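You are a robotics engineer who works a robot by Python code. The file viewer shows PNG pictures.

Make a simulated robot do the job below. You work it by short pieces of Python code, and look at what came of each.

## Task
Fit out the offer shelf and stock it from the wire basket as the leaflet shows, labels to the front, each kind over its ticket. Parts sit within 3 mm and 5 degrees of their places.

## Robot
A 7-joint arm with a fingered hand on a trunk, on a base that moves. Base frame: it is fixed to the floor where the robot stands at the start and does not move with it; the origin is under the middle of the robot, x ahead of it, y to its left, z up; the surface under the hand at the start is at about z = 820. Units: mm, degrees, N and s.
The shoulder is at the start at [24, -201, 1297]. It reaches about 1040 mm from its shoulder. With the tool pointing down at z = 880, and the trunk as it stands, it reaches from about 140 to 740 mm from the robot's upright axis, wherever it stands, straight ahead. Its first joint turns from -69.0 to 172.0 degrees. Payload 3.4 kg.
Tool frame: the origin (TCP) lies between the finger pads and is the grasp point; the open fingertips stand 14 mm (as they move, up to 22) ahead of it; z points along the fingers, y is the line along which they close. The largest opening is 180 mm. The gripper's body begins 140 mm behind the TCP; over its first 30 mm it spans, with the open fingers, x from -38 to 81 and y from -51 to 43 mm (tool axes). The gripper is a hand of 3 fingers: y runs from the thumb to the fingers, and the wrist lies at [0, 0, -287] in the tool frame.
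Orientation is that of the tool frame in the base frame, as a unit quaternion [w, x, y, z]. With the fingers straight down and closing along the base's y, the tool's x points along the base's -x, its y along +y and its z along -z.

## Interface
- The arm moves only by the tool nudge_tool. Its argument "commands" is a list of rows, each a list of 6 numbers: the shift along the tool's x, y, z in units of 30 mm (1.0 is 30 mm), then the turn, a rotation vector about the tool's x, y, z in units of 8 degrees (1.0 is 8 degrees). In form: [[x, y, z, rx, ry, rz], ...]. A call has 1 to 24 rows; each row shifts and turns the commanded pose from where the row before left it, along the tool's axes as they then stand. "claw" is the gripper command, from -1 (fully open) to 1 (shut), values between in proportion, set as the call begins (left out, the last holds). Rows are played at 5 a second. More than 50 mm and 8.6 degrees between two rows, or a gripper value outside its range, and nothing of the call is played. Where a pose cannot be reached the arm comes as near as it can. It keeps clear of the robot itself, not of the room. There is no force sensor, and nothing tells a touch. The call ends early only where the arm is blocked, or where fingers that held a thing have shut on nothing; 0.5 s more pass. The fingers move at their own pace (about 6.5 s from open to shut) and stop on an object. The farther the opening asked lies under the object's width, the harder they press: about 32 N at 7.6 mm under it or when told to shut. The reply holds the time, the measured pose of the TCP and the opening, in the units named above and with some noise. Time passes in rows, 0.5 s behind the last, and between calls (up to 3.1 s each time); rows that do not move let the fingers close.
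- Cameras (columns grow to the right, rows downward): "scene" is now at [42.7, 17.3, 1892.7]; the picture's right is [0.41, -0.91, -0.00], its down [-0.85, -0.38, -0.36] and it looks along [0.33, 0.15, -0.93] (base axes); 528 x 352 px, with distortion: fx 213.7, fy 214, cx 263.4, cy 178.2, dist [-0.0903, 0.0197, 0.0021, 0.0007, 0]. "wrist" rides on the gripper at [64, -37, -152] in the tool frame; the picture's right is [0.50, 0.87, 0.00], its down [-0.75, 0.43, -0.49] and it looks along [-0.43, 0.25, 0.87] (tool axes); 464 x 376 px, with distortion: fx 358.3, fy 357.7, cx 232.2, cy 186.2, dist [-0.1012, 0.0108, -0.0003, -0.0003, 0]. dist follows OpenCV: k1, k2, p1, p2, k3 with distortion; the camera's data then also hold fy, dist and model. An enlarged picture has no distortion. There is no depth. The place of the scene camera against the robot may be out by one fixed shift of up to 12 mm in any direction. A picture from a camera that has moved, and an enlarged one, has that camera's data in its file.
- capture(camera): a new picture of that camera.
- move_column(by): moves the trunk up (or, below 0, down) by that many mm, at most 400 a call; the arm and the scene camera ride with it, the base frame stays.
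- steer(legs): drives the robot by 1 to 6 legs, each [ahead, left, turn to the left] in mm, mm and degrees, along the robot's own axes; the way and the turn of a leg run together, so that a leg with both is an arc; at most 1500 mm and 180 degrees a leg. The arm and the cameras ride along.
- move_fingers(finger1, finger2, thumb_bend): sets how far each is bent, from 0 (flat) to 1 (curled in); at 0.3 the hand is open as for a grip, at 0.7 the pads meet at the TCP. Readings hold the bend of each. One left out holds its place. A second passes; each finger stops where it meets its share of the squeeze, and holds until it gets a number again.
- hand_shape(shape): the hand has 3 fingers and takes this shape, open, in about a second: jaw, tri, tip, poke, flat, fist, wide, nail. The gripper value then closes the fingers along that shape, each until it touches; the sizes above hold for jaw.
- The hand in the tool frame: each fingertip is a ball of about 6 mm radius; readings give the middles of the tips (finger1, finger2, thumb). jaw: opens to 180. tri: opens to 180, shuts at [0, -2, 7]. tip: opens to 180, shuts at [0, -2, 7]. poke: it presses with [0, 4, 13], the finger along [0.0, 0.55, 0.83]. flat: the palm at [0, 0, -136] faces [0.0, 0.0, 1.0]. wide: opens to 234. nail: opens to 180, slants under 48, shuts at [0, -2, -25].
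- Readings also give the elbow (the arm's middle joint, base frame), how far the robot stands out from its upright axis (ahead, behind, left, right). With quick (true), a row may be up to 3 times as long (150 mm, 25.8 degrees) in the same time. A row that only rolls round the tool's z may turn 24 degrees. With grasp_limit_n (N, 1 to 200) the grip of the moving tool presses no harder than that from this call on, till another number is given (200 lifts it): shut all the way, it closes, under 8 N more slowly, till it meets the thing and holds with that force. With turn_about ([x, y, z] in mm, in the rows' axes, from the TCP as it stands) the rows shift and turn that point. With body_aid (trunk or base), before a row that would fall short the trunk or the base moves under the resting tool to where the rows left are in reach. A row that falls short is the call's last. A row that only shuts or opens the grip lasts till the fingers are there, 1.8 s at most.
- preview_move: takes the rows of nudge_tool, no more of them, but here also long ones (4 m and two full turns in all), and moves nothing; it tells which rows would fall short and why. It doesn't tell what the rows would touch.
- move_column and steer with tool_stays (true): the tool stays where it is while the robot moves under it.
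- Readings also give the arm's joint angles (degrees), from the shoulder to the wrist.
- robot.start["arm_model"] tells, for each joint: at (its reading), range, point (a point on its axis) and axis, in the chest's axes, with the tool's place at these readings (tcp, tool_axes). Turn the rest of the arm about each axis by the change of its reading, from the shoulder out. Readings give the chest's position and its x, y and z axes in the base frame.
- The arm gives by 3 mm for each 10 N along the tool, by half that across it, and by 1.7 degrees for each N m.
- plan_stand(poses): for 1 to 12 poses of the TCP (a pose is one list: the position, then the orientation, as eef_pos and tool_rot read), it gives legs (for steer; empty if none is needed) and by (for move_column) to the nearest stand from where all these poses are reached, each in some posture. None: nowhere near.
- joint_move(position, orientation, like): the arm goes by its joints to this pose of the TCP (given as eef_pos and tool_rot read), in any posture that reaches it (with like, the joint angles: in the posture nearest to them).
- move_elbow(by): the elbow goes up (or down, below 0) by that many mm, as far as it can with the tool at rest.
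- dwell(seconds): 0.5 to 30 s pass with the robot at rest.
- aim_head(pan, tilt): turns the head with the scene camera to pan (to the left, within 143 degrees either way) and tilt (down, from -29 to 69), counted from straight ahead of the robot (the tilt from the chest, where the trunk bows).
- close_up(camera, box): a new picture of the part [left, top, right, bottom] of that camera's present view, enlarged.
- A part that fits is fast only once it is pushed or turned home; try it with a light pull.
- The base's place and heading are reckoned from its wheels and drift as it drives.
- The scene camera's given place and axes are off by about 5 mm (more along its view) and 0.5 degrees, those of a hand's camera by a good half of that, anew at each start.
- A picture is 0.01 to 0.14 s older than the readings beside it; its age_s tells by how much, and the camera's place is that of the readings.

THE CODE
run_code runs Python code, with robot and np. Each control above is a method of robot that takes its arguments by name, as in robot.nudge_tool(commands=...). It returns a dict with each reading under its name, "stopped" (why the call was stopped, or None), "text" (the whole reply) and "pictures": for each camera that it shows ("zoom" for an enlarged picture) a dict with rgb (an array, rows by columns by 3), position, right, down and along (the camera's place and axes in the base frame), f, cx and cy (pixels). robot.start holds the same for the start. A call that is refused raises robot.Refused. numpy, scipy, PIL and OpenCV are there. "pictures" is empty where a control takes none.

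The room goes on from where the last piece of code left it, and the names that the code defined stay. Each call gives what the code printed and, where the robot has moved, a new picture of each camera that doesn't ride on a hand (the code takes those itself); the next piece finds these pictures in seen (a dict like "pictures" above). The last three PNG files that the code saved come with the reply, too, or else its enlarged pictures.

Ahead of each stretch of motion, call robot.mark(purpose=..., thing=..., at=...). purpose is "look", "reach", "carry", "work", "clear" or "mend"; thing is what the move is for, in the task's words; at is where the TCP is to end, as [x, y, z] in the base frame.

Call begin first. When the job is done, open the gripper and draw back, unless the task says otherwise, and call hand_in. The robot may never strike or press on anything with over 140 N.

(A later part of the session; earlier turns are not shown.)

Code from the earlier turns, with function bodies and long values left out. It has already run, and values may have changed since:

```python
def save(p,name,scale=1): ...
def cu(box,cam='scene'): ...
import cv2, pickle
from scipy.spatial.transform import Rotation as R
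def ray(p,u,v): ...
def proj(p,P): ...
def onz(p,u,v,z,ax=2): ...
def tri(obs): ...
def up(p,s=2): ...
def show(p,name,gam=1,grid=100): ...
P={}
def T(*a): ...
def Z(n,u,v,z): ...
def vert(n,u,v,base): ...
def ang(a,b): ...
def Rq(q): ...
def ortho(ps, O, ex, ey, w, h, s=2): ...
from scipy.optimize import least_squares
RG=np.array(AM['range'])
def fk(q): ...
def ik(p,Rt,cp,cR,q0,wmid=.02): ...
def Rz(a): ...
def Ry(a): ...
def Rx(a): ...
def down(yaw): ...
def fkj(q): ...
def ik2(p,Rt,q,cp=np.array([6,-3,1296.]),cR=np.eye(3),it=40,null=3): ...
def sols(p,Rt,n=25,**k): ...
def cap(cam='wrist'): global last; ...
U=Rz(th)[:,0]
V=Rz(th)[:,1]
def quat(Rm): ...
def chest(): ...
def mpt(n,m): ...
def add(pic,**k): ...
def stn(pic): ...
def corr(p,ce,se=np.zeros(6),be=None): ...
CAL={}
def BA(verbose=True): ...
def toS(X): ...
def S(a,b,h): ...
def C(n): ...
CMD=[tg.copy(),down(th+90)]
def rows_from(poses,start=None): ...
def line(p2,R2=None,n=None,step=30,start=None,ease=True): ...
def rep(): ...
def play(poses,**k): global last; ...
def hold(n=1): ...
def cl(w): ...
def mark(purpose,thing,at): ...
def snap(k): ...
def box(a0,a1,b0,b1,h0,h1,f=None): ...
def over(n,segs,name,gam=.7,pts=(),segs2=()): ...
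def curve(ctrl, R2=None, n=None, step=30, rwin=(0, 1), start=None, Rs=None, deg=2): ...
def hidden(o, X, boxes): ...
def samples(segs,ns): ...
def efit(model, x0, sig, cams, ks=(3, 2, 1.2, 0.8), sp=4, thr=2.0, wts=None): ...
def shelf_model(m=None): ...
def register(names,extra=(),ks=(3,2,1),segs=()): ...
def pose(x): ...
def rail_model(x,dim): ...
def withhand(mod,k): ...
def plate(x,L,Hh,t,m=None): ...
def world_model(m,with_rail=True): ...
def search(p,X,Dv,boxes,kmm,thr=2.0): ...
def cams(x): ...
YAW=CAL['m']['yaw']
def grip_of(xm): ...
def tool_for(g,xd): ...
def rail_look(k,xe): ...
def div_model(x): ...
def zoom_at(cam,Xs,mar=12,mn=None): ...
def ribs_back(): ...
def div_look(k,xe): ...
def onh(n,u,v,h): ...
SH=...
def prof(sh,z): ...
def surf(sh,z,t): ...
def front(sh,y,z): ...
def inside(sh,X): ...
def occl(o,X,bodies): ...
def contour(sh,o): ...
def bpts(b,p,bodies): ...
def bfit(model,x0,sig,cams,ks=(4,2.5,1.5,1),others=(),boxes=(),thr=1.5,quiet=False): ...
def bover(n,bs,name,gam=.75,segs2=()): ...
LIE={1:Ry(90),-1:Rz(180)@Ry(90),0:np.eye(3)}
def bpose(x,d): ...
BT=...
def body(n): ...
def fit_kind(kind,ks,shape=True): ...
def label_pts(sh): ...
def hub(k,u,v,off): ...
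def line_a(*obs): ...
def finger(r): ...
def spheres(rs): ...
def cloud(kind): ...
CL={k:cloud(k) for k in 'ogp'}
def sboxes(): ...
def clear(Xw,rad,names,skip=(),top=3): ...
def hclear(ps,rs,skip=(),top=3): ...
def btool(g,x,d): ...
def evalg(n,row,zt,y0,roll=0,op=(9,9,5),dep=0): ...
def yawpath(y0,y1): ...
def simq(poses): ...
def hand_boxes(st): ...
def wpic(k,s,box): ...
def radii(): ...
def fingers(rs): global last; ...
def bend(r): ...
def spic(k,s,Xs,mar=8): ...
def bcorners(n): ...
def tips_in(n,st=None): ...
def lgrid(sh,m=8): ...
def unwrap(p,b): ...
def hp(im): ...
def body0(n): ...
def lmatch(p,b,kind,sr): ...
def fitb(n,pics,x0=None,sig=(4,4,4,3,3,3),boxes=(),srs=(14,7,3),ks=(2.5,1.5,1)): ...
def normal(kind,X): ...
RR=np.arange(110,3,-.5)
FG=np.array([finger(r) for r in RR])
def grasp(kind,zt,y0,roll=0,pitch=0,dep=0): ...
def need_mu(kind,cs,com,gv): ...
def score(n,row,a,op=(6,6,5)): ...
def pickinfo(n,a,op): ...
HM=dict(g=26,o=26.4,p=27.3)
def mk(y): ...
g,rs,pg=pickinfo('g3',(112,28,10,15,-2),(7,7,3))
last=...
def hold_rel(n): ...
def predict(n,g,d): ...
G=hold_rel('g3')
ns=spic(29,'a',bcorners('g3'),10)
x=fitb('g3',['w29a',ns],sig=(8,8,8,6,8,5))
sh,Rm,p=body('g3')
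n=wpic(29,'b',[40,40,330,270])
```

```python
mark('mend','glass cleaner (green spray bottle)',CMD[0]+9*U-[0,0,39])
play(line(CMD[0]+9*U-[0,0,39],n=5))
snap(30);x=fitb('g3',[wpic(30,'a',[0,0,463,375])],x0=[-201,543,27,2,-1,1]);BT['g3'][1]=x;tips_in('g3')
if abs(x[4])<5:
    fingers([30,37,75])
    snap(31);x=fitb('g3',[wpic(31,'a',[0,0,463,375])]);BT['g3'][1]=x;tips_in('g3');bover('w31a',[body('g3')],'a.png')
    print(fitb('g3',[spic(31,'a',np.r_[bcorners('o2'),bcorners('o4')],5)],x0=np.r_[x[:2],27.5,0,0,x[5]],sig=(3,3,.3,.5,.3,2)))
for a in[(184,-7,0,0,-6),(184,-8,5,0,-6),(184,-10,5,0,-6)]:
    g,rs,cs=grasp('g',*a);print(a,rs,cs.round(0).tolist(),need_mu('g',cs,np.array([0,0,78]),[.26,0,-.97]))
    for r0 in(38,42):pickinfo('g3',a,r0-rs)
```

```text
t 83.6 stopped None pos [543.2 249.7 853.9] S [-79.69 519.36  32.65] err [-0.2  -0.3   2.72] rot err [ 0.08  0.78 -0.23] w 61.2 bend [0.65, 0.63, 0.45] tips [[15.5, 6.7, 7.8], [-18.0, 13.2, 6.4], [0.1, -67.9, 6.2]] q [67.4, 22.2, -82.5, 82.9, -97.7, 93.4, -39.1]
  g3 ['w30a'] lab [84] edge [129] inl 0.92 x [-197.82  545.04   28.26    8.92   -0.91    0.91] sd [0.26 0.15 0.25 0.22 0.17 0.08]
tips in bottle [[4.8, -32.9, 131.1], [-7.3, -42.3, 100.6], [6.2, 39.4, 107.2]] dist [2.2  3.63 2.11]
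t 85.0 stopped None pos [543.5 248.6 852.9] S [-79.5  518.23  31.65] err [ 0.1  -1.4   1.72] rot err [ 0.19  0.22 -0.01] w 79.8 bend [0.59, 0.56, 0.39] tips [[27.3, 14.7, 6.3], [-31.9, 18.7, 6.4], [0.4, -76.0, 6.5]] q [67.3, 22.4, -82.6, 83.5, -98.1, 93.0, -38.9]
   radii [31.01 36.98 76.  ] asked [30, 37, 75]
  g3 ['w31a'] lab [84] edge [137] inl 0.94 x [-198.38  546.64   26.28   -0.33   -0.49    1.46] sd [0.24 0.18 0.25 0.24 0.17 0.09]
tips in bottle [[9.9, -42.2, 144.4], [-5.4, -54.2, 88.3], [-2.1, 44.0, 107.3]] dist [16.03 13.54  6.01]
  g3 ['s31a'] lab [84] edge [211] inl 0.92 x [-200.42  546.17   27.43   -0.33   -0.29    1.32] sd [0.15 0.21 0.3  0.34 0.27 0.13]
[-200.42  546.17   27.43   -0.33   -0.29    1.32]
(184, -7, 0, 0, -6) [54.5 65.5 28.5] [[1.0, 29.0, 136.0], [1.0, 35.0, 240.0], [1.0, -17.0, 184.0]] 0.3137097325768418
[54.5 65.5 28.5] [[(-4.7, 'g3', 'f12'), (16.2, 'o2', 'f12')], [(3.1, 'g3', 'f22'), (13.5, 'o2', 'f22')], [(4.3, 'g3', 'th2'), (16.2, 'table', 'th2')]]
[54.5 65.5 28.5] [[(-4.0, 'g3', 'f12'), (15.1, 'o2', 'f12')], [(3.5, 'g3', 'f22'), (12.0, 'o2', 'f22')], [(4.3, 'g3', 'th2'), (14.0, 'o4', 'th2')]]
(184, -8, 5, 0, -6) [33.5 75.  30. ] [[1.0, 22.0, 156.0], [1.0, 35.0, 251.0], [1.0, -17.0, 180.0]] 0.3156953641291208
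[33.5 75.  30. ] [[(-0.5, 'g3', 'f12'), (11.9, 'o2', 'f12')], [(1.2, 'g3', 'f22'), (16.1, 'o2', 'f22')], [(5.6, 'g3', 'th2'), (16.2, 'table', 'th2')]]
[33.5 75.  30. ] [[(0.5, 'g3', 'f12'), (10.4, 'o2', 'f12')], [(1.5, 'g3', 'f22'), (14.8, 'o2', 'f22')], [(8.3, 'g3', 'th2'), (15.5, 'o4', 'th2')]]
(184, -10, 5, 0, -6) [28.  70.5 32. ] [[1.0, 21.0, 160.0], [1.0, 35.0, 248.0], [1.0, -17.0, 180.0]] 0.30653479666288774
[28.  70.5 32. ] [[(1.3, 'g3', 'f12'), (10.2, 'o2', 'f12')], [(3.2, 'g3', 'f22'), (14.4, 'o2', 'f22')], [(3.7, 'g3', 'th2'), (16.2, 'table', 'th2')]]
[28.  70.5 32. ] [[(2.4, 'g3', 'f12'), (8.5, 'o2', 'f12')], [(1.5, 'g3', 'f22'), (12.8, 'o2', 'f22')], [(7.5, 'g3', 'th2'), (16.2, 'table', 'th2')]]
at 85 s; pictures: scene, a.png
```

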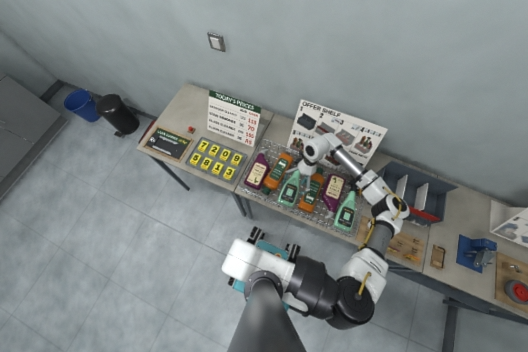

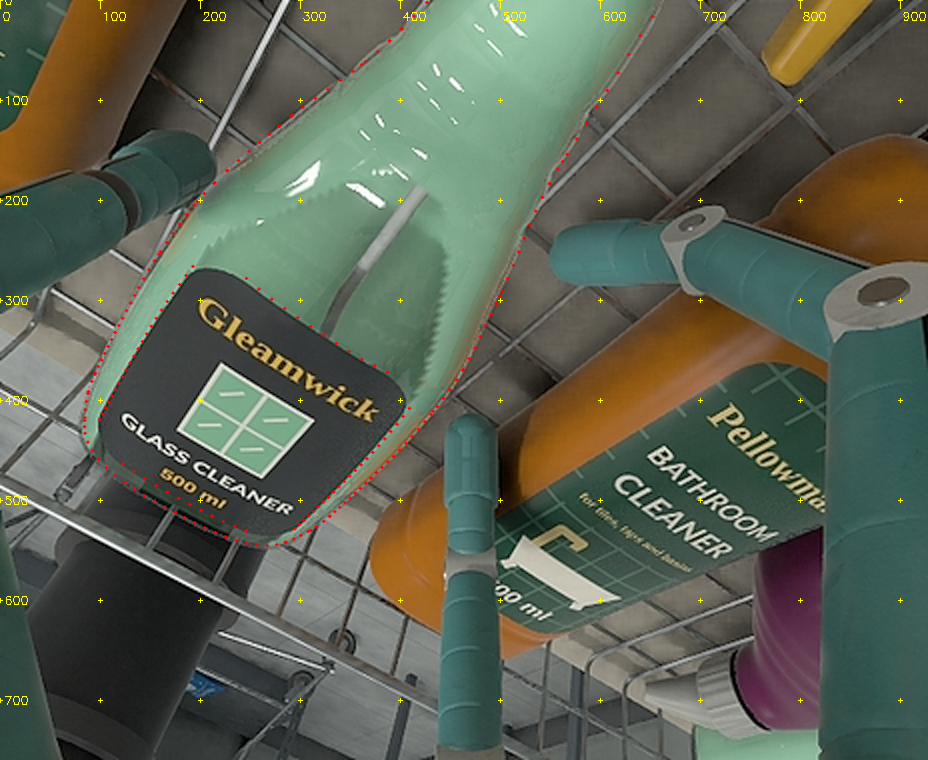

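```python
_grasp=grasp
def grasp(kind,zt,y0,roll=0,pitch=0,dep=0):
    global RR,FG
    if zt>170:
        a,b=RR,FG;m=RR<=40;RR,FG=RR[m],FG[m]
        try:return _grasp(kind,zt,y0,roll,pitch,dep)
        finally:RR,FG=a,b
    return _grasp(kind,zt,y0,roll,pitch,dep)
BT['g3'][1]=np.array([-199.7,546.3,27.3,0,0,1.4]);HM['g']=27.3
GA=(185,-10,3,0,-7)
g,rs,pg=pickinfo('g3',GA,(9,5,5));print(grasp('g',*GA)[2].round(0))
def tipup(n,g,ths,aT,floor=2.5):
    sh,R0,p0=body(n);out=[];t0=toS(p0+R0@g[0])
    for t,a in zip(ths,aT):
        Rm=R.from_rotvec(-V*np.radians(t)).as_matrix()@R0;low=((CL[n[0]]-g[0])@Rm.T)[:,2].min();out.append((S(t0[0]+a,t0[1],floor-low),Rm@g[1]))
    return out
path=curve([CMD[0]-60*CMD[1][:,2],pg[0]+[0,0,85],pg[0]+[0,0,50]],Rs=yawpath(YAW+189,YAW+1.4+3),step=30,rwin=(.33,.93))
print(np.degrees(R.from_matrix(path[-1][1].T@pg[1]).as_rotvec()),len(path))
ths=np.arange(5,91,5);tp=tipup('g3',g,ths,0*ths)
print(simq(path+line(*pg,start=path[-1])+tp)[-20::2]);print([toS(p[0]).round(0).tolist() for p in tp[::3]])
print(min(hclear(p,radii(),top=1)[0] for p in path[4:]))
```

```text
[30.  24.5 31.5] [[(0.6, 'g3', 'f12'), (12.0, 'o2', 'f12')], [(0.3, 'g3', 'f22'), (16.5, 'o2', 'f22')], [(2.6, 'g3', 'th2'), (17.5, 'table', 'th2')]]
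[[ -0.  22. 158.]
 [ -0.  16. 206.]
 [ -0. -17. 182.]]
[ 0. -0.  6.] 30
[[  74.   18.  -86.   84. -105.   87.  154.    0.  522.  -49. 1195.]
 [  74.   19.  -88.   89. -110.   85.  161.    0.  520.  -56. 1192.]
 [  77.   21.  -88.   99. -118.   86.  170.    0.  523.  -66. 1209.]
 [  70.   21.  -80.  109. -132.   95.  172.    6.  512.  -72. 1176.]
 [  64.   21.  -74.  118. -146.  103.  172.    1.  497.  -70. 1138.]
 [  61.   20.  -74.  124. -159.  107.  172.    0.  488.  -68. 1119.]
 [  62.   20.  -80.  129. -164.  110.  172.   50.  492.  -66. 1125.]
 [  67.   20.  -90.  134. -164.  112.  172.  133.  502.  -62. 1146.]
 [  72.   19. -102.  137. -164.  115.  172.  219.  513.  -54. 1171.]
 [  76.   17. -114.  141. -164.  115.  172.  320.  522.  -44. 1191.]]
[[-15.0, 561.0, 49.0], [-15.0, 561.0, 93.0], [-15.0, 561.0, 131.0], [-15.0, 561.0, 161.0], [-15.0, 561.0, 181.0], [-15.0, 561.0, 189.0]]
(25.5, 'o2', 'th2')
at 85 s; pictures: none, as the robot has not moved
```

```python
n=spic(31,'b',bcorners('g6'),10);bover(n,[body('g6')],'a.png')
g,rs,pg=pickinfo('g6',GA,(11,7,5));BT['g6'][1][2:5]=[27.3,0,0]
def yaw_of(Rm):return np.degrees(np.arctan2(-Rm[1,0],-Rm[0,0]))
path=curve([CMD[0]-70*CMD[1][:,2],S(-50,480,140),pg[0]+[0,0,115],pg[0]+[0,0,50]],Rs=yawpath(YAW+189,yaw_of(pg[1])),step=36,rwin=(.12,.92))
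print(np.degrees(R.from_matrix(path[-1][1].T@pg[1]).as_rotvec()),len(path))
for aT in(0*ths,-.7*ths):
    tp=tipup('g6',g,ths,aT)
    print(simq(path+line(*pg,start=path[-1])+tp)[-19::2])
print(min(hclear(p,radii(),top=1)[0] for p in path[4:]),min(hclear(p,rs,skip=['g6'],top=1)[0] for p in tp))
```

```text
[30.  24.5 31.5] [[(1.0, 'g6', 'f12'), (8.6, 'p5', 'f12')], [(1.3, 'g6', 'f22'), (16.4, 'p5', 'f22')], [(-3.6, 'rimR', 'th1'), (2.6, 'g6', 'th2')]]
[-0. -0. -0.] 32
[[  72.   56.  -87.   94. -102.   78.  132.    0.  411. -270. 1221.]
 [  73.   62.  -85.  106. -109.   74.  139.    0.  385. -296. 1236.]
 [  73.   67.  -84.  116. -117.   71.  146.    0.  359. -316. 1247.]
 [  72.   71.  -82.  125. -126.   68.  153.    0.  334. -331. 1254.]
 [  70.   75.  -81.  133. -138.   66.  160.    0.  312. -343. 1257.]
 [  66.   78.  -80.  140. -152.   66.  168.    0.  294. -350. 1256.]
 [  53.   79.  -73.  144. -164.   66.  172.   36.  276. -355. 1244.]
 [  20.   79.  -45.  144. -164.   67.  172.  152.  243. -360. 1217.]
 [ -24.   59.   -4.  144. -164.   62.  164.  271.  138. -329. 1110.]
 [ -31.   16.   14.  132. -163.   12.   97.    0.    0. -123.  969.]]
[[  72.   56.  -87.   94. -102.   78.  132.    0.  411. -270. 1221.]
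 [  73.   62.  -85.  107. -109.   74.  140.    0.  381. -299. 1236.]
 [  73.   68.  -84.  118. -117.   71.  147.    0.  352. -321. 1248.]
 [  72.   73.  -83.  129. -127.   69.  154.    0.  323. -337. 1256.]
 [  69.   77.  -81.  138. -139.   67.  162.    0.  297. -350. 1261.]
 [  65.   81.  -81.  144. -155.   67.  171.   15.  275. -358. 1263.]
 [  50.   84.  -73.  144. -164.   68.  172.   90.  251. -364. 1259.]
 [  30.   88.  -62.  144. -164.   68.  172.  221.  223. -372. 1271.]
 [  41.   97.  -81.  144. -164.   69.  172.  379.  186. -377. 1314.]
 [ 117.  147. -147.  144. -164.   50.  166.  491. -100. -246. 1155.]]
(9.2, 'rimR', 'th2') (5.0, 'rimR', 'th2')
at 85 s; pictures: a.png
```

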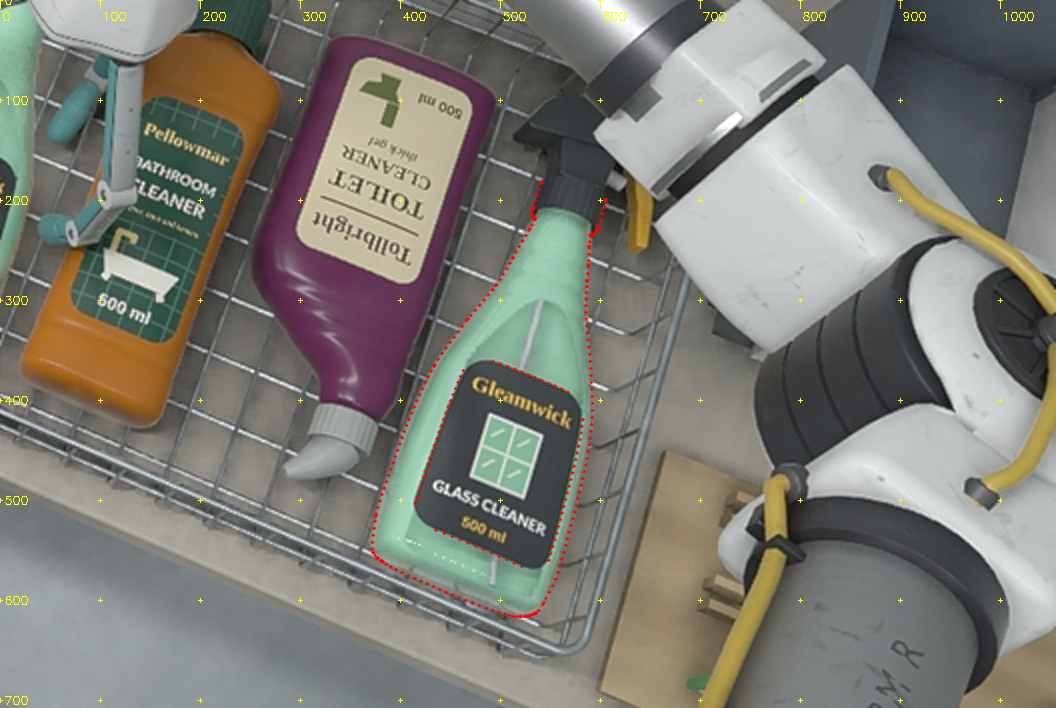

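```python
def ik3(p,Rt,q,cp,cR,it=25):
    p=cR.T@(np.array(p,float)-cp);Rt=cR.T@Rt;q=np.array(q,float)
    for k in range(it):
        a,b,pts,J=fkj(q);e=np.r_[p-a,300*cv2.Rodrigues(Rt@b.T)[0].ravel()];Ji=J.T@np.linalg.inv(J@J.T+.02*np.eye(6));dq=Ji@e
        if k<it-5:
            gr=np.exp(-(q-RG[:,0])/15)-np.exp(-(RG[:,1]-q)/15);dq+=(np.eye(7)-Ji@J)@(3*gr)
        dq*=min(1,20/(np.abs(dq).max()+1e-9));q=np.clip(q+dq,RG[:,0],RG[:,1])
    return q,np.linalg.norm(e),cR@pts[3]+cp
def trial(poses,q0,da=0,db=0,dz=0,dy=0):
    c=chest();cp=c['cp']+da*U+db*V+[0,0,dz];cR=Rz(dy)@c['cR'];q,e,el=ik3(*poses[0],q0,cp,cR,50);out=[]
    for ps in poses:q,e,el=ik3(*ps,q,cp,cR,14);out.append(np.r_[q,e,np.minimum(q-RG[:,0],RG[:,1]-q).min(),toS(el)])
    return np.array(out).round(0)
QA=np.array([72,56,-87,94,-102,78,132.]);QB=np.array([72,56,-87,94,78,-78,-48.])
ths=np.arange(5,81,5)
for n in('g3','g6'):
    pg=btool(g,BT[n][1],1);tp=[pg]+tipup(n,g,ths,0*ths)
    for da,db,dz in[(0,0,0),(0,0,130),(-100,0,0),(-100,0,130),(-150,0,0),(-100,150,0)]:
        for nm,q0 in(('A',QA),('B',QB)):
            o=trial(tp,q0,da,db,dz);print(n,da,db,dz,nm,'err',o[:,7].max(),'margin',o[:,8].min(),o[0,:7],o[-1,:7])
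```

```text
g3 0 0 0 A err 269.0 margin 0.0 [  74.   18.  -89.   83. -106.   84.  157.] [  74.   18. -108.  139. -164.  115.  172.]
g3 0 0 0 B err 13.0 margin 0.0 [ 75.  20. -95. 105.  72. -84.  -2.] [  67.   15. -125.  123.  -23. -115.   27.]
g3 0 0 130 A err 357.0 margin 0.0 [  63.   14.  -90.   71. -114.   75.  151.] [  67.   19. -118.  132. -164.  111.  172.]
g3 0 0 130 B err 0.0 margin 15.0 [ 62.  16. -98.  92.  61. -76.  -7.] [  43.   19. -113.  102.  -43.  -99.   23.]
g3 -100 0 0 A err 231.0 margin 0.0 [  76.   11.  -89.   59. -102.   81.  141.] [  73.   23. -100.  127. -164.  101.  172.]
g3 -100 0 0 B err 0.0 margin 15.0 [ 76.  13. -93.  83.  76. -82. -17.] [  69.   19. -117.  113.  -20. -100.   26.]
g3 -100 0 130 A err 324.0 margin 0.0 [  66.    5.  -89.   44. -107.   71.  133.] [  64.   23. -106.  121. -164.   95.  172.]
g3 -100 0 130 B err 0.0 margin 27.0 [ 65.   7. -95.  68.  68. -73. -24.] [  49.   19. -110.   93.  -36.  -88.   27.]
g3 -150 0 0 A err 216.0 margin 0.0 [  77.    5.  -87.   43. -101.   81.  130.] [  73.   23.  -97.  119. -164.   93.  172.]
g3 -150 0 0 B err 0.0 margin 23.0 [ 77.   7. -92.  68.  78. -81. -27.] [  69.   20. -114.  106.  -19.  -92.   24.]
g3 -100 150 0 A err 251.0 margin 0.0 [  76.   30.  -89.   71. -100.   80.  133.] [  58.   50.  -84.  141. -164.   87.  172.]
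g3 -100 150 0 B err 0.0 margin 14.0 [ 75.  31. -92.  94.  76. -81. -25.] [  56.   45. -104.  121.  -35.  -83.   18.]
g6 0 0 0 A err 212.0 margin 0.0 [  73.   56.  -88.   94. -101.   78.  132.] [ -29.   27.   13.  141. -164.   34.  116.]
g6 0 0 0 B err 11.0 margin 0.0 [ 71.  57. -90. 116.  72. -79. -27.] [ 39.  75. -97. 132. -53. -70.  30.]
g6 0 0 130 A err 138.0 margin 0.0 [  62.   50.  -90.   83. -107.   66.  129.] [ -30.   14.    9.  117. -149.    7.   79.]
g6 0 0 130 B err 0.0 margin 15.0 [ 59.  51. -93. 104.  63. -68. -29.] [ 24.  64. -89. 112. -64. -67.  40.]
g6 -100 0 0 A err 139.0 margin 0.0 [ 75.  44. -88.  72. -98.  78. 121.] [ -10.   28.    5.  128. -164.   38.  115.]
g6 -100 0 0 B err 0.0 margin 13.0 [ 74.  46. -90.  95.  77. -79. -37.] [ 44.  68. -89. 122. -43. -61.  27.]
g6 -100 0 130 A err 96.0 margin 0.0 [  65.   38.  -88.   59. -101.   67.  116.] [ -14.   14.    7.  107. -154.   13.   81.]
g6 -100 0 130 B err 0.0 margin 27.0 [ 63.  40. -92.  82.  71. -69. -41.] [ 28.  58. -81. 102. -58. -56.  38.]
g6 -150 0 0 A err 116.0 margin 0.0 [ 76.  38. -87.  58. -97.  78. 114.] [  -1.   28.    1.  121. -164.   38.  115.]
g6 -150 0 0 B err 0.0 margin 20.0 [ 75.  40. -89.  82.  79. -79. -44.] [ 45.  64. -85. 115. -39. -56.  25.]
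g6 -100 150 0 A err 202.0 margin 0.0 [ 74.  54. -86.  63. -94.  77. 102.] [  40.   91.  -67.  131. -164.   36.  172.]
g6 -100 150 0 B err 0.0 margin 21.0 [ 73.  56. -88.  87.  81. -77. -55.] [ 44.  85. -87. 111. -58. -42.  52.]
at 85 s; pictures: none, as the robot has not moved
```

```python
pg=btool(g,BT['g3'][1],1)
for nm,ps,q0 in[('purple back',btool(grasp('p',114,37,5)[0],[115,-106,58,0,0,0],0),[30,70,-80,70,-90,-45,-90]),('green back',btool(g,[115,0,58,0,0,0],0),[30,70,-80,70,-90,-45,70]),('orange front',btool(grasp('o',115,-24,10)[0],[48,106,58,0,0,0],0),[30,70,-80,70,-90,-45,70]),('ticket',(S(-17,-106,55),Rz(YAW)@Ry(-12)@down(-90)),QB),('p1',(S(-70,700,27),down(YAW+180)),[70,10,-90,90,70,-80,-170])]:
    print(nm,trial([ps],np.array(q0,float),0,0,130)[0])
mark('reach','glass cleaner (green spray bottle)',pg[0])
last=robot.move_column(by=130);CMD[0]=CMD[0]+[0,0,130];rep();print(last['chest position'])
tg=(S(-70,550,190),pg[1]);qb=trial([tg],QB)[0];print(qb)
try:
    last=robot.joint_move(position=tg[0].tolist(),orientation=quat(tg[1]),like=qb[:7].tolist());CMD[:]=[tg[0].copy(),tg[1].copy()];rep()
except robot.Refused as e:print('refused',e)
```

```text
purple back [  37.   62.  -83.   36. -115.  -55.  -62.    0.   34. -366.  -10.  441.]
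green back [  31.   75.  -77.   80.  -90.  -47.   88.    0.   64. -420.  -48.  499.]
orange front [  20.   66.  -78.   87.  -83.  -59.   76.    0.   56. -424.  -24.  437.]
ticket [  52.   75.  -84.   81.   82.  -46.    9.    0.   63. -386.  -47.  527.]
p1 [  76.   -6. -120.   84.   77.  -61. -172.    3.    0. -127.  384.  495.]
t 87.1 stopped None pos [543.5 249.6 980.9] S [-79.4  519.23 159.65] err [ 0.1  -0.4  -0.28] rot err [ 0.17  0.33 -0.01] w 80.5 bend [0.59, 0.56, 0.39] tips [[26.8, 15.9, 7.6], [-33.5, 18.0, 7.3], [0.4, -76.0, 6.5]] q [68.5, 22.3, -85.4, 82.6, -96.1, 91.2, -39.3]
[114.7, 199.6, 1426.7]
[  76.   23.  -96.  116.   73.  -85.    6.    0.   28. -141.  191.  515.]
t 92.4 stopped None pos [ 549.7  282.2 1009.9] S [-70.08 551.08 188.65] err [-0.19  1.06 -1.35] rot err [-0.    0.11 -0.16] w 80.5 bend [0.59, 0.56, 0.39] tips [[27.7, 15.5, 7.7], [-33.5, 18.0, 7.3], [0.4, -76.0, 6.5]] q [74.7, 22.6, -94.4, 116.1, 72.7, -87.3, 6.0]
at 92 s; pictures: scene
```

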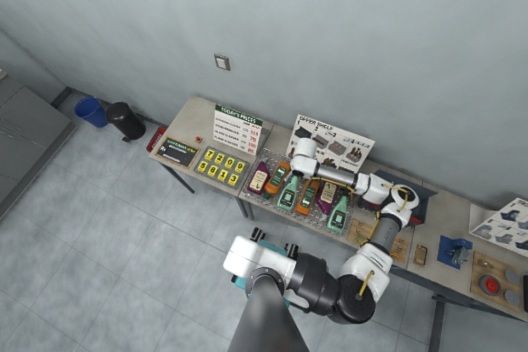

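```python
fingers(rs+[11,7,5])
play(curve([pg[0]+[0,0,90],pg[0]+[0,0,45]],pg[1],step=25))
snap(32);n=wpic(32,'a',[0,0,463,375]);n2=wpic(32,'b',[100,0,400,250])
bs=[body(m) for m in('o2','o4','g3')]
se=bfit(lambda x:bs,np.zeros(6),[2,2,2,.15,.15,.15],lambda x:[corr(P[m],CAL['we'],x) for m in(n,n2)])
bover(n,bs,'a.png');print('cam in tool by cmd',CMD[1].T@(P['w32']['position']-CMD[0]))
ns=spic(32,'a',np.r_[bcorners('p1'),bcorners('g6'),[S(280,400,330)]],5);bover(ns,[body(m) for m in BT],'b.png')
```

```text
t 93.2 stopped None pos [ 549.5  280.5 1011.6] S [-70.45 549.41 190.35] err [-0.39 -0.64  0.35] rot err [-0.    0.11 -0.16] w 54.4 bend [0.54, 0.59, 0.56] tips [[36.0, 20.6, 7.0], [-26.4, 16.0, 7.1], [0.2, -38.6, 7.2]] q [74.7, 22.7, -94.4, 116.2, 72.7, -87.3, 6.0]
   radii [41.48 30.87 38.6 ] asked [41.  31.5 36.5]
t 94.9 stopped None pos [602.4 296.6 900.6] S [-16.24 560.32  79.35] err [-1.19 -0.61  0.05] rot err [-0.12  0.23 -0.16] w 54.4 bend [0.54, 0.59, 0.56] tips [[36.0, 20.6, 7.0], [-26.4, 16.0, 7.1], [0.2, -38.6, 7.2]] q [67.8, 16.8, -99.3, 96.6, 66.5, -77.8, -4.3]
  n [89, 37, 78, 49, 15, 74] med 1.38 inl 0.68 x [-0.78  1.25  1.57 -0.06  0.06 -0.06] sd [0.44 0.38 0.25 0.1  0.13 0.05]
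cam in tool by cmd [  62.92  -37.58 -152.05]
at 95 s; pictures: scene, a.png, b.png
```

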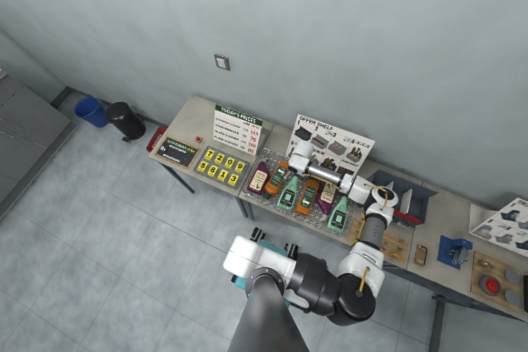

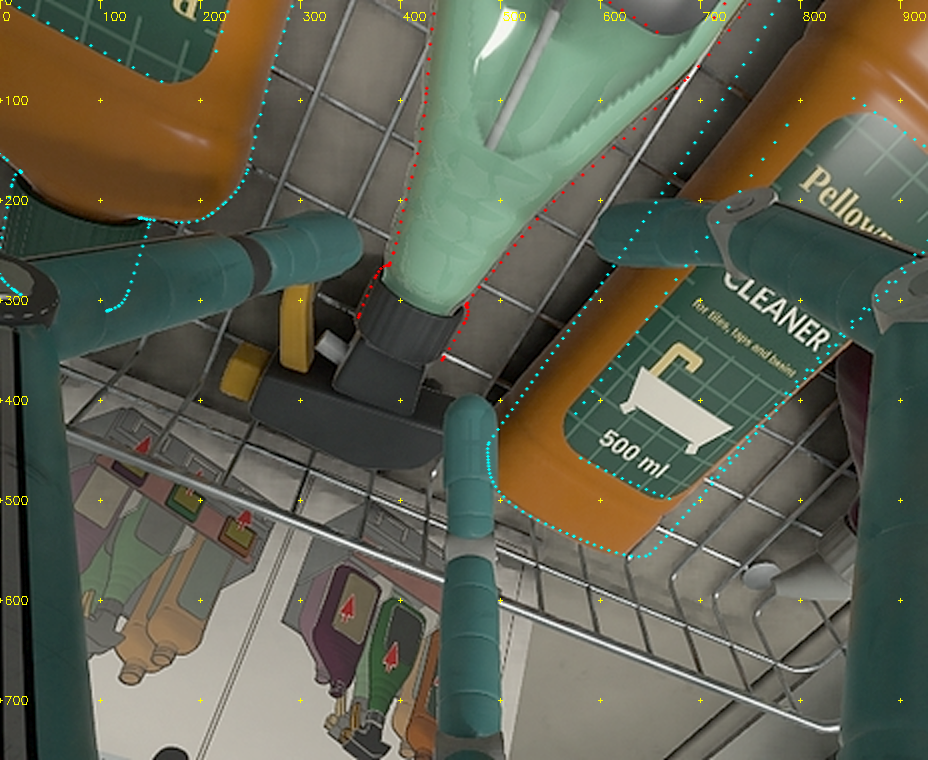

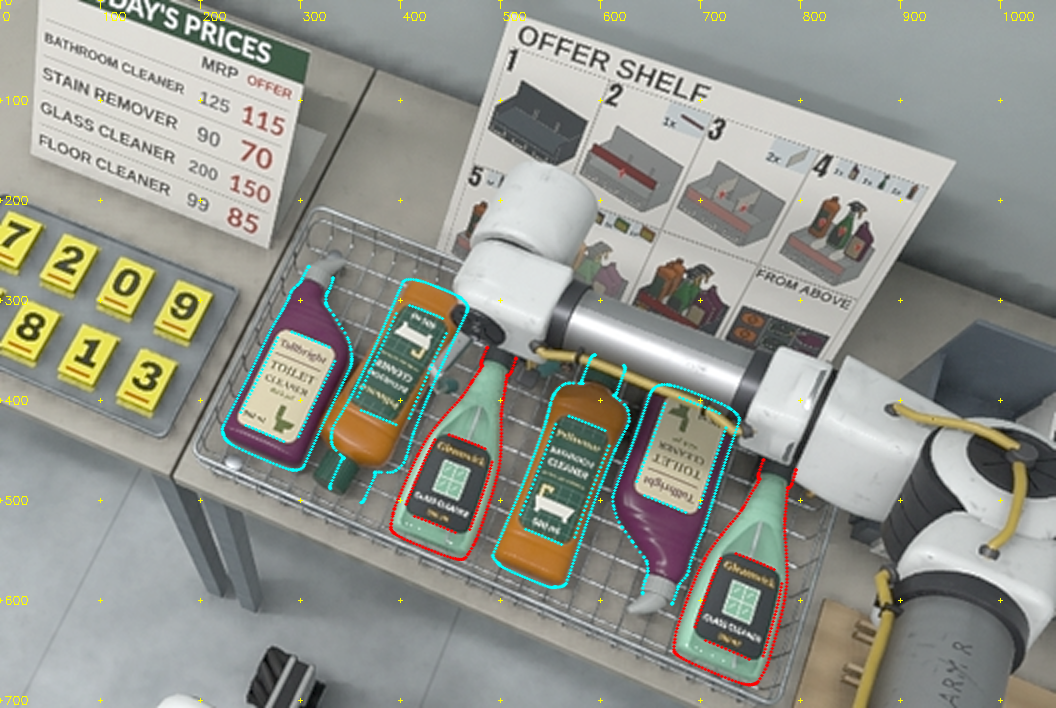

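```python
ns=spic(32,'b',np.r_[bcorners('p1'),bcorners('g3')],5)
BT['o2'][1]=fitb('o2',[ns],x0=[58,638,26.4,0,0,-4.],sig=(3,3,.3,.5,.3,2));BT['p1'][1]=fitb('p1',[ns],sig=(3,3,.3,.5,.3,2));fitb('g3',[ns],sig=(3,3,.3,.5,.3,2))
play(line(pg[0]-.5*V,pg[1],n=4))
snap(33);tips_in('g3');n=wpic(33,'a',[0,0,463,375]);bover(n,[body('g3')],'a.png')
if np.abs(np.array(last['eef_pos'])-CMD[0]).max()<3.5:
    fingers(rs-[5,5,11])
    snap(34);n=wpic(34,'a',[0,0,463,375]);ns=spic(34,'a',bcorners('g3'),10)
    BT['g3'][1]=fitb('g3',[n,ns]);tips_in('g3');bover(n,[body('g3')],'b.png')
```

```text
o2 ['s32b'] lab [129] edge [238] inl 0.97 x [ 57.82 632.44  26.36  -0.49  -0.03  -6.45] sd [0.26 0.22 0.3  0.31 0.21 0.09]
  p1 ['s32b'] lab [105] edge [250] inl 0.94 x [-182.03  737.91   27.94   -0.72   -0.13   -0.03] sd [0.13 0.18 0.3  0.28 0.21 0.09]
  g3 ['s32b'] lab [84] edge [257] inl 0.88 x [-200.48  546.02   27.24   -0.33   -0.23    1.45] sd [0.15 0.21 0.3  0.35 0.25 0.1 ]
t 96.3 stopped None pos [604.7 296.2 855.9] S [-13.99 559.7   34.65] err [ 1.07 -0.52  0.35] rot err [-0.    0.11 -0.16] w 54.4 bend [0.54, 0.59, 0.56] tips [[36.0, 20.6, 7.0], [-26.4, 16.0, 7.1], [0.2, -38.6, 7.2]] q [64.7, 15.1, -101.9, 91.3, 64.1, -73.5, -5.8]
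tips in bottle [[-0.4, 31.4, 151.2], [-0.2, 23.4, 213.2], [-0.1, -29.7, 183.6]] dist [ 7.18  7.14 12.4 ]
t 98.1 stopped None pos [604.3 296.4 856. ] S [-14.37 559.94  34.75] err [ 0.67 -0.32  0.45] rot err [-0.11 -0.   -0.39] w 29.4 bend [0.63, 0.65, 0.62] tips [[20.3, 11.4, 7.7], [-15.4, 10.9, 7.3], [-0.3, -28.0, 9.3]] q [64.7, 15.1, -102.0, 91.5, 63.8, -73.6, -5.4]
   radii [23.28 18.87 28.  ] asked [25.  19.5 20.5]
  g3 ['w34a', 's34a'] lab [0, 84] edge [44, 213] inl 0.89 x [-204.25  542.37   25.63   -0.26   -0.57    2.17] sd [0.28 0.21 0.93 0.4  0.37 0.09]
tips in bottle [[0.2, 23.2, 171.0], [0.1, 20.1, 206.6], [2.1, -17.6, 188.7]] dist [4.11 3.76 2.08]
at 98 s; pictures: scene, a.png, b.png
```

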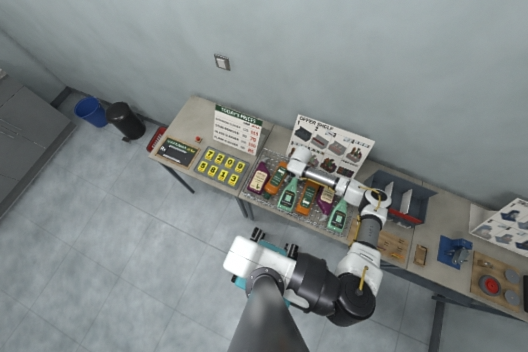

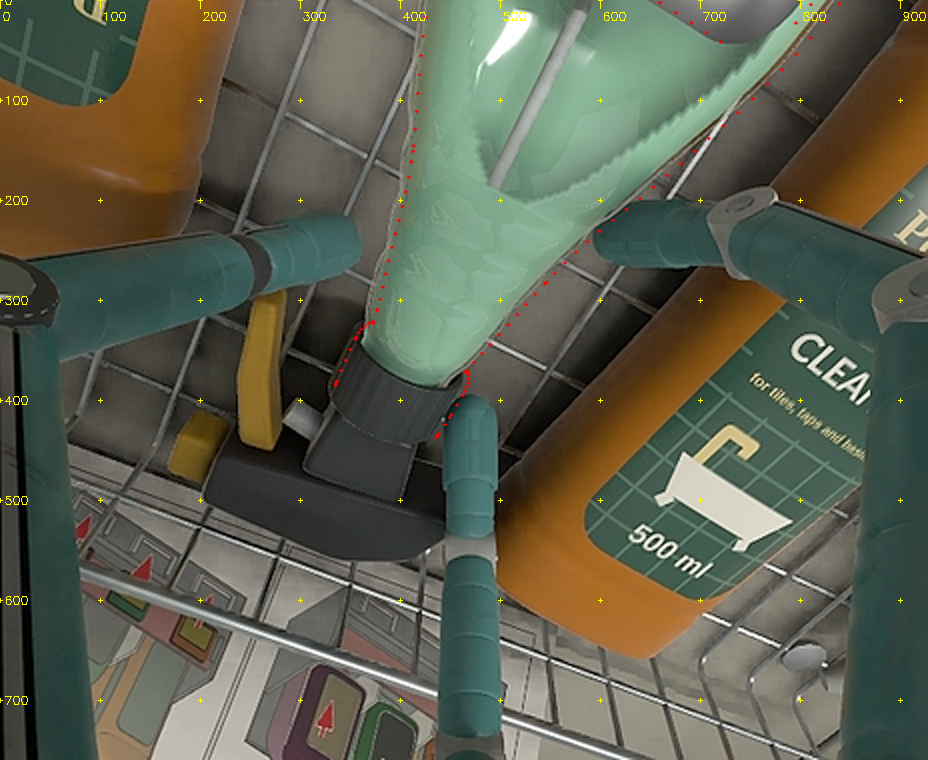

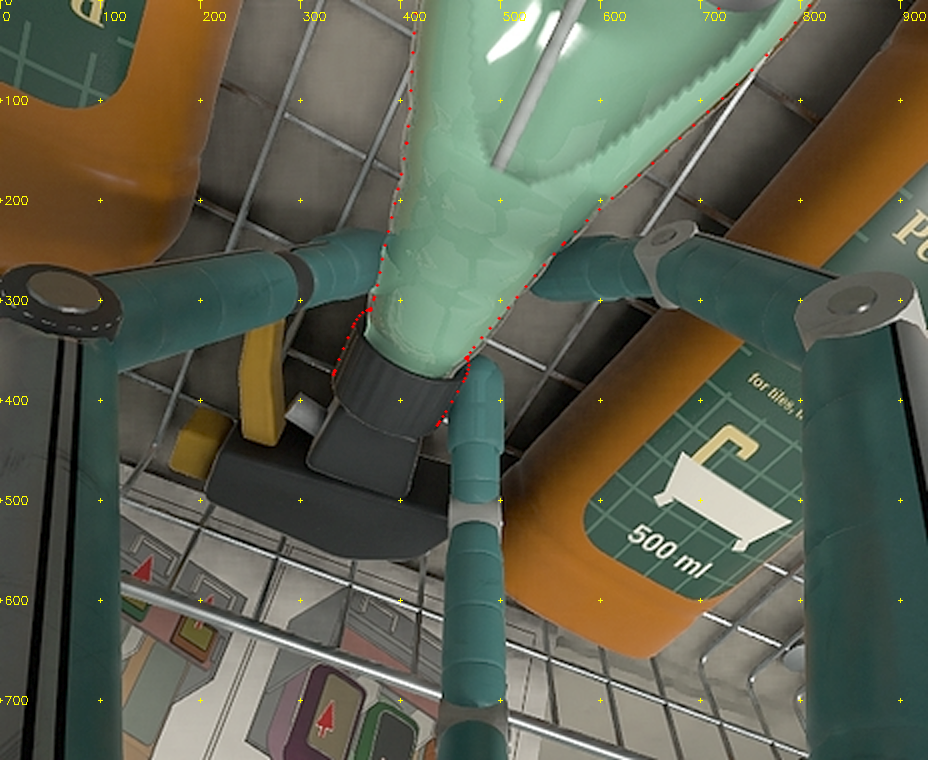

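```python
BT['g3'][1][2:5]=[27.3,0,0]
G=hold_rel('g3');sh,Rm,p=body('g3');fl=toS(CL['g']@Rm.T+p)[:,2].min();print(fl)
ths=np.arange(5,81,5);tp=tipup('g3',G,ths,np.minimum(ths*.25,12),fl+.7)
print(robot.preview_move(commands=rows_from(tp))['text'])
mark('carry','glass cleaner (green spray bottle)',S(108,10,247))
play(tp[:9]);predict('g3',G,1)
snap(35);n=wpic(35,'a',[0,0,463,375]);ns=spic(35,'a',bcorners('g3'),20)
BT['g3'][1]=fitb('g3',[n,ns]);tips_in('g3');bover(n,[body('g3')],'a.png');bover(ns,[body('g3')],'b.png')
```

```text
1.5691521408161861
every row is in reach
fingertips at the last pose, as now bent (base frame): [[618.0, 311.0, 994.0], [624.0, 309.0, 1029.0], [627.0, 271.0, 1013.0]]
t 101.3 stopped None pos [615.6 298.6 975.7] S [ -2.91 561.04 154.45] err [ 0.77  0.8  -1.22] rot err [0.1  0.13 0.07] w 31.9 bend [0.63, 0.62, 0.62] tips [[18.4, 12.6, 7.1], [-24.9, 3.6, 8.3], [-0.5, -30.4, 9.1]] q [64.4, 19.9, -115.4, 117.6, 9.2, -91.3, 25.8]
  predicted [-132.62  542.38   16.9    -0.85  -44.99    2.06]
  g3 ['w35a', 's35a'] lab [0, 0] edge [41, 36] inl 0.68 x [-133.81  541.52   19.17   -0.6   -44.      2.32] sd [1.85 0.54 1.58 2.7  0.83 1.12]
tips in bottle [[1.1, 25.7, 171.4], [1.6, 13.8, 214.0], [2.7, -18.5, 187.3]] dist [6.68 2.45 2.8 ]
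at 101 s; pictures: scene, a.png, b.png
```

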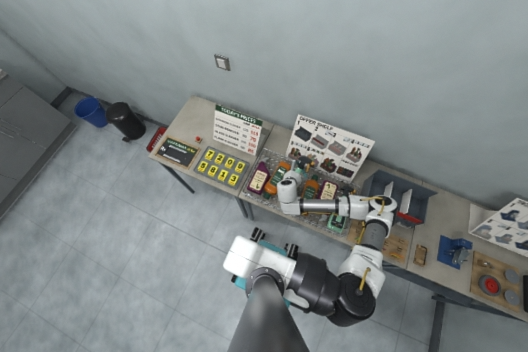

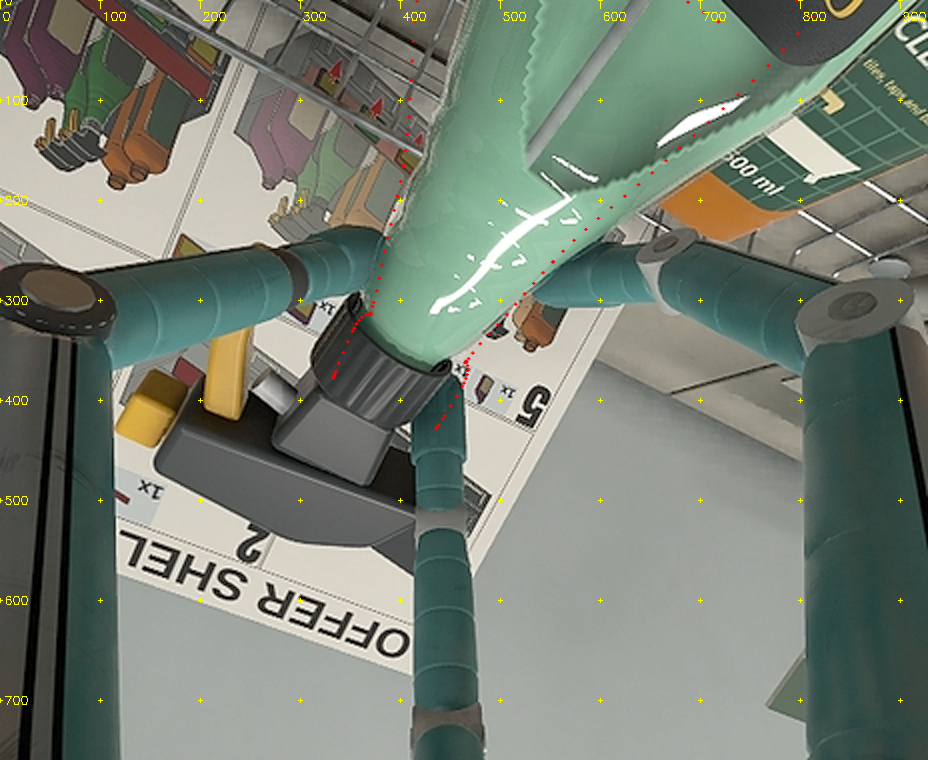

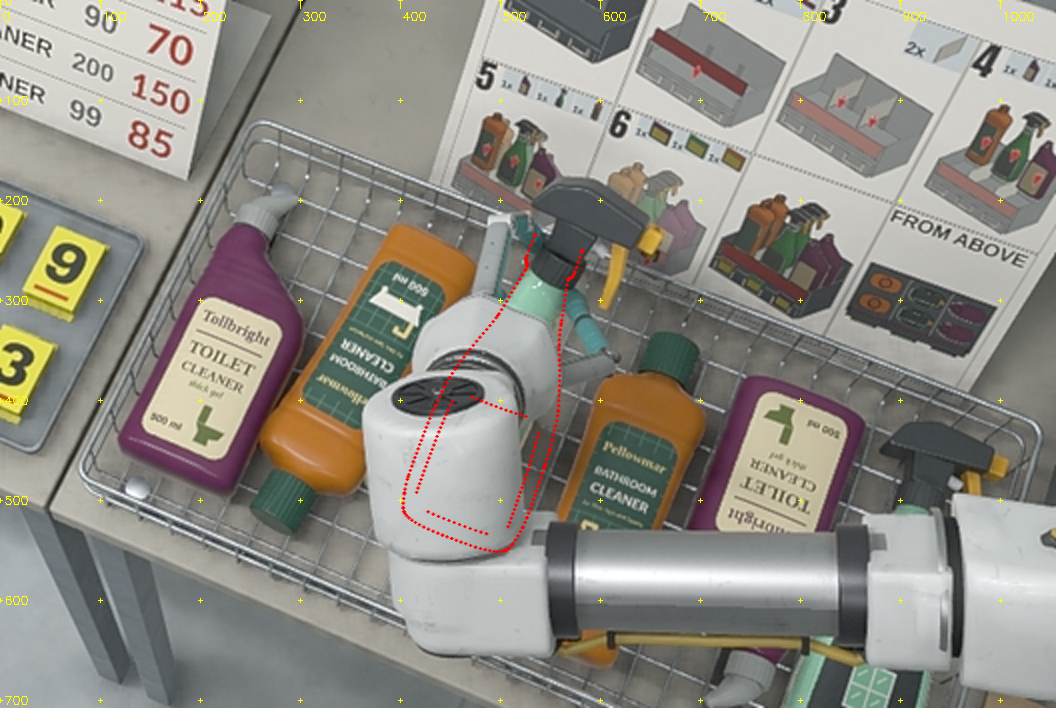

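```python
def onb(n,b,u,v,xb):
    sh,Rm,t=b;o,d=ray(C(n),u,v);o=(o-t)@Rm;d=d@Rm;return o+d*(xb-o[0])/d[0]
b33=(SH['g'],*bpose([-199.7,546.3,27.3,0,0,1.4],1))
CAL['se']['w33']=bfit(lambda x:[b33],np.zeros(6),[2,2,1,.05,.05,.05],lambda x:[corr(P['w33a'],CAL['we'],x)])
KP=np.array([onb('w33a',b33,*a) for a in[(303,465,-11),(400,503,-11),(203,497,-12),(168,468,-7),(270,448,-5),(497,188,-19)]]);print(KP)
uv=np.array([(272,440),(371,484),(155,462),(117,430),(236,418)])
def f(x):Rm,t=bpose(x,1);return np.r_[(proj(C('w35a'),KP[:5]@Rm.T+t)-uv).ravel()/3,(proj(C('w35a'),Rm@[0,0,130]+t)[0]-[605,85])/10,(x[3:]-[0,-45,2])/15]
x=least_squares(f,[-132,542,17,0,-45,2.]).x;print(x,f(x))
BT['g3'][1]=x;x=fitb('g3',['w35a'],sig=(5,5,5,3,3,3),ks=(4,2.5,1.5,1));BT['g3'][1]=x;tips_in('g3')
def relrot(n,g):
    sh,Rm,p=body(n);R0=CMD[1]@g[1].T;print('  turned in hand (bottle axes x back,y left,z up)',np.degrees(R.from_matrix(R0.T@Rm).as_rotvec()),'TCP in bottle',Rm.T@(CMD[0]-p),'lowest',toS(CL[n[0]]@Rm.T+p)[:,2].min().round(1))
relrot('g3',G)
sh,Rm,t=body('g3');print(proj(C('w35a'),KP[:5]@Rm.T+t)-uv)
bover('w35a',[body('g3')],'a.png');n=spic(35,'b',[CMD[0]+[0,0,60],CMD[0]-[0,0,100]],14);bover(n,[body('g3')],'b.png')
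n=wpic(35,'b',[150,95,310,240]);over(n,[],'c.png',.6,pts=np.array(last['fingertips'])@Rq(last['tool_rot']).T+last['eef_pos'])
```

```text
n [78] med 0.95 inl 0.79 x [-0.82  1.99  0.37  0.    0.01 -0.02] sd [0.2  0.19 0.41 0.05 0.05 0.05]
[[-11.   -12.94 241.56]
 [-11.    16.47 241.65]
 [-12.   -34.37 264.29]
 [ -7.   -46.63 263.35]
 [ -5.   -22.95 245.03]
 [-19.    -2.14 148.95]]
[-154.34  572.06   35.52   -3.71  -38.68   -9.97] [ 0.24  0.28  0.17  0.09  0.3   0.39 -0.31 -0.55 -0.22 -0.24 -0.42  0.07 -0.25  0.42 -0.8 ]
  g3 ['w35a'] lab [0] edge [62] inl 0.82 x [-154.96  571.99   38.16   -4.02  -37.35   -9.86] sd [1.61 0.65 1.7  2.4  0.77 0.87]
tips in bottle [[7.7, 27.2, 172.4], [4.3, 22.5, 216.3], [12.6, -13.2, 196.0]] dist [9.41 6.73 3.97]
  turned in hand (bottle axes x back,y left,z up) [ 9.6   7.66 -7.23] TCP in bottle [ -1.5   14.63 191.3 ] lowest 21.5
[[ 3.79 -2.19]
 [ 1.87 -4.15]
 [ 6.89 -2.87]
 [ 5.78 -4.92]
 [ 3.17 -3.54]]
at 101 s; pictures: a.png, b.png, c.png
```

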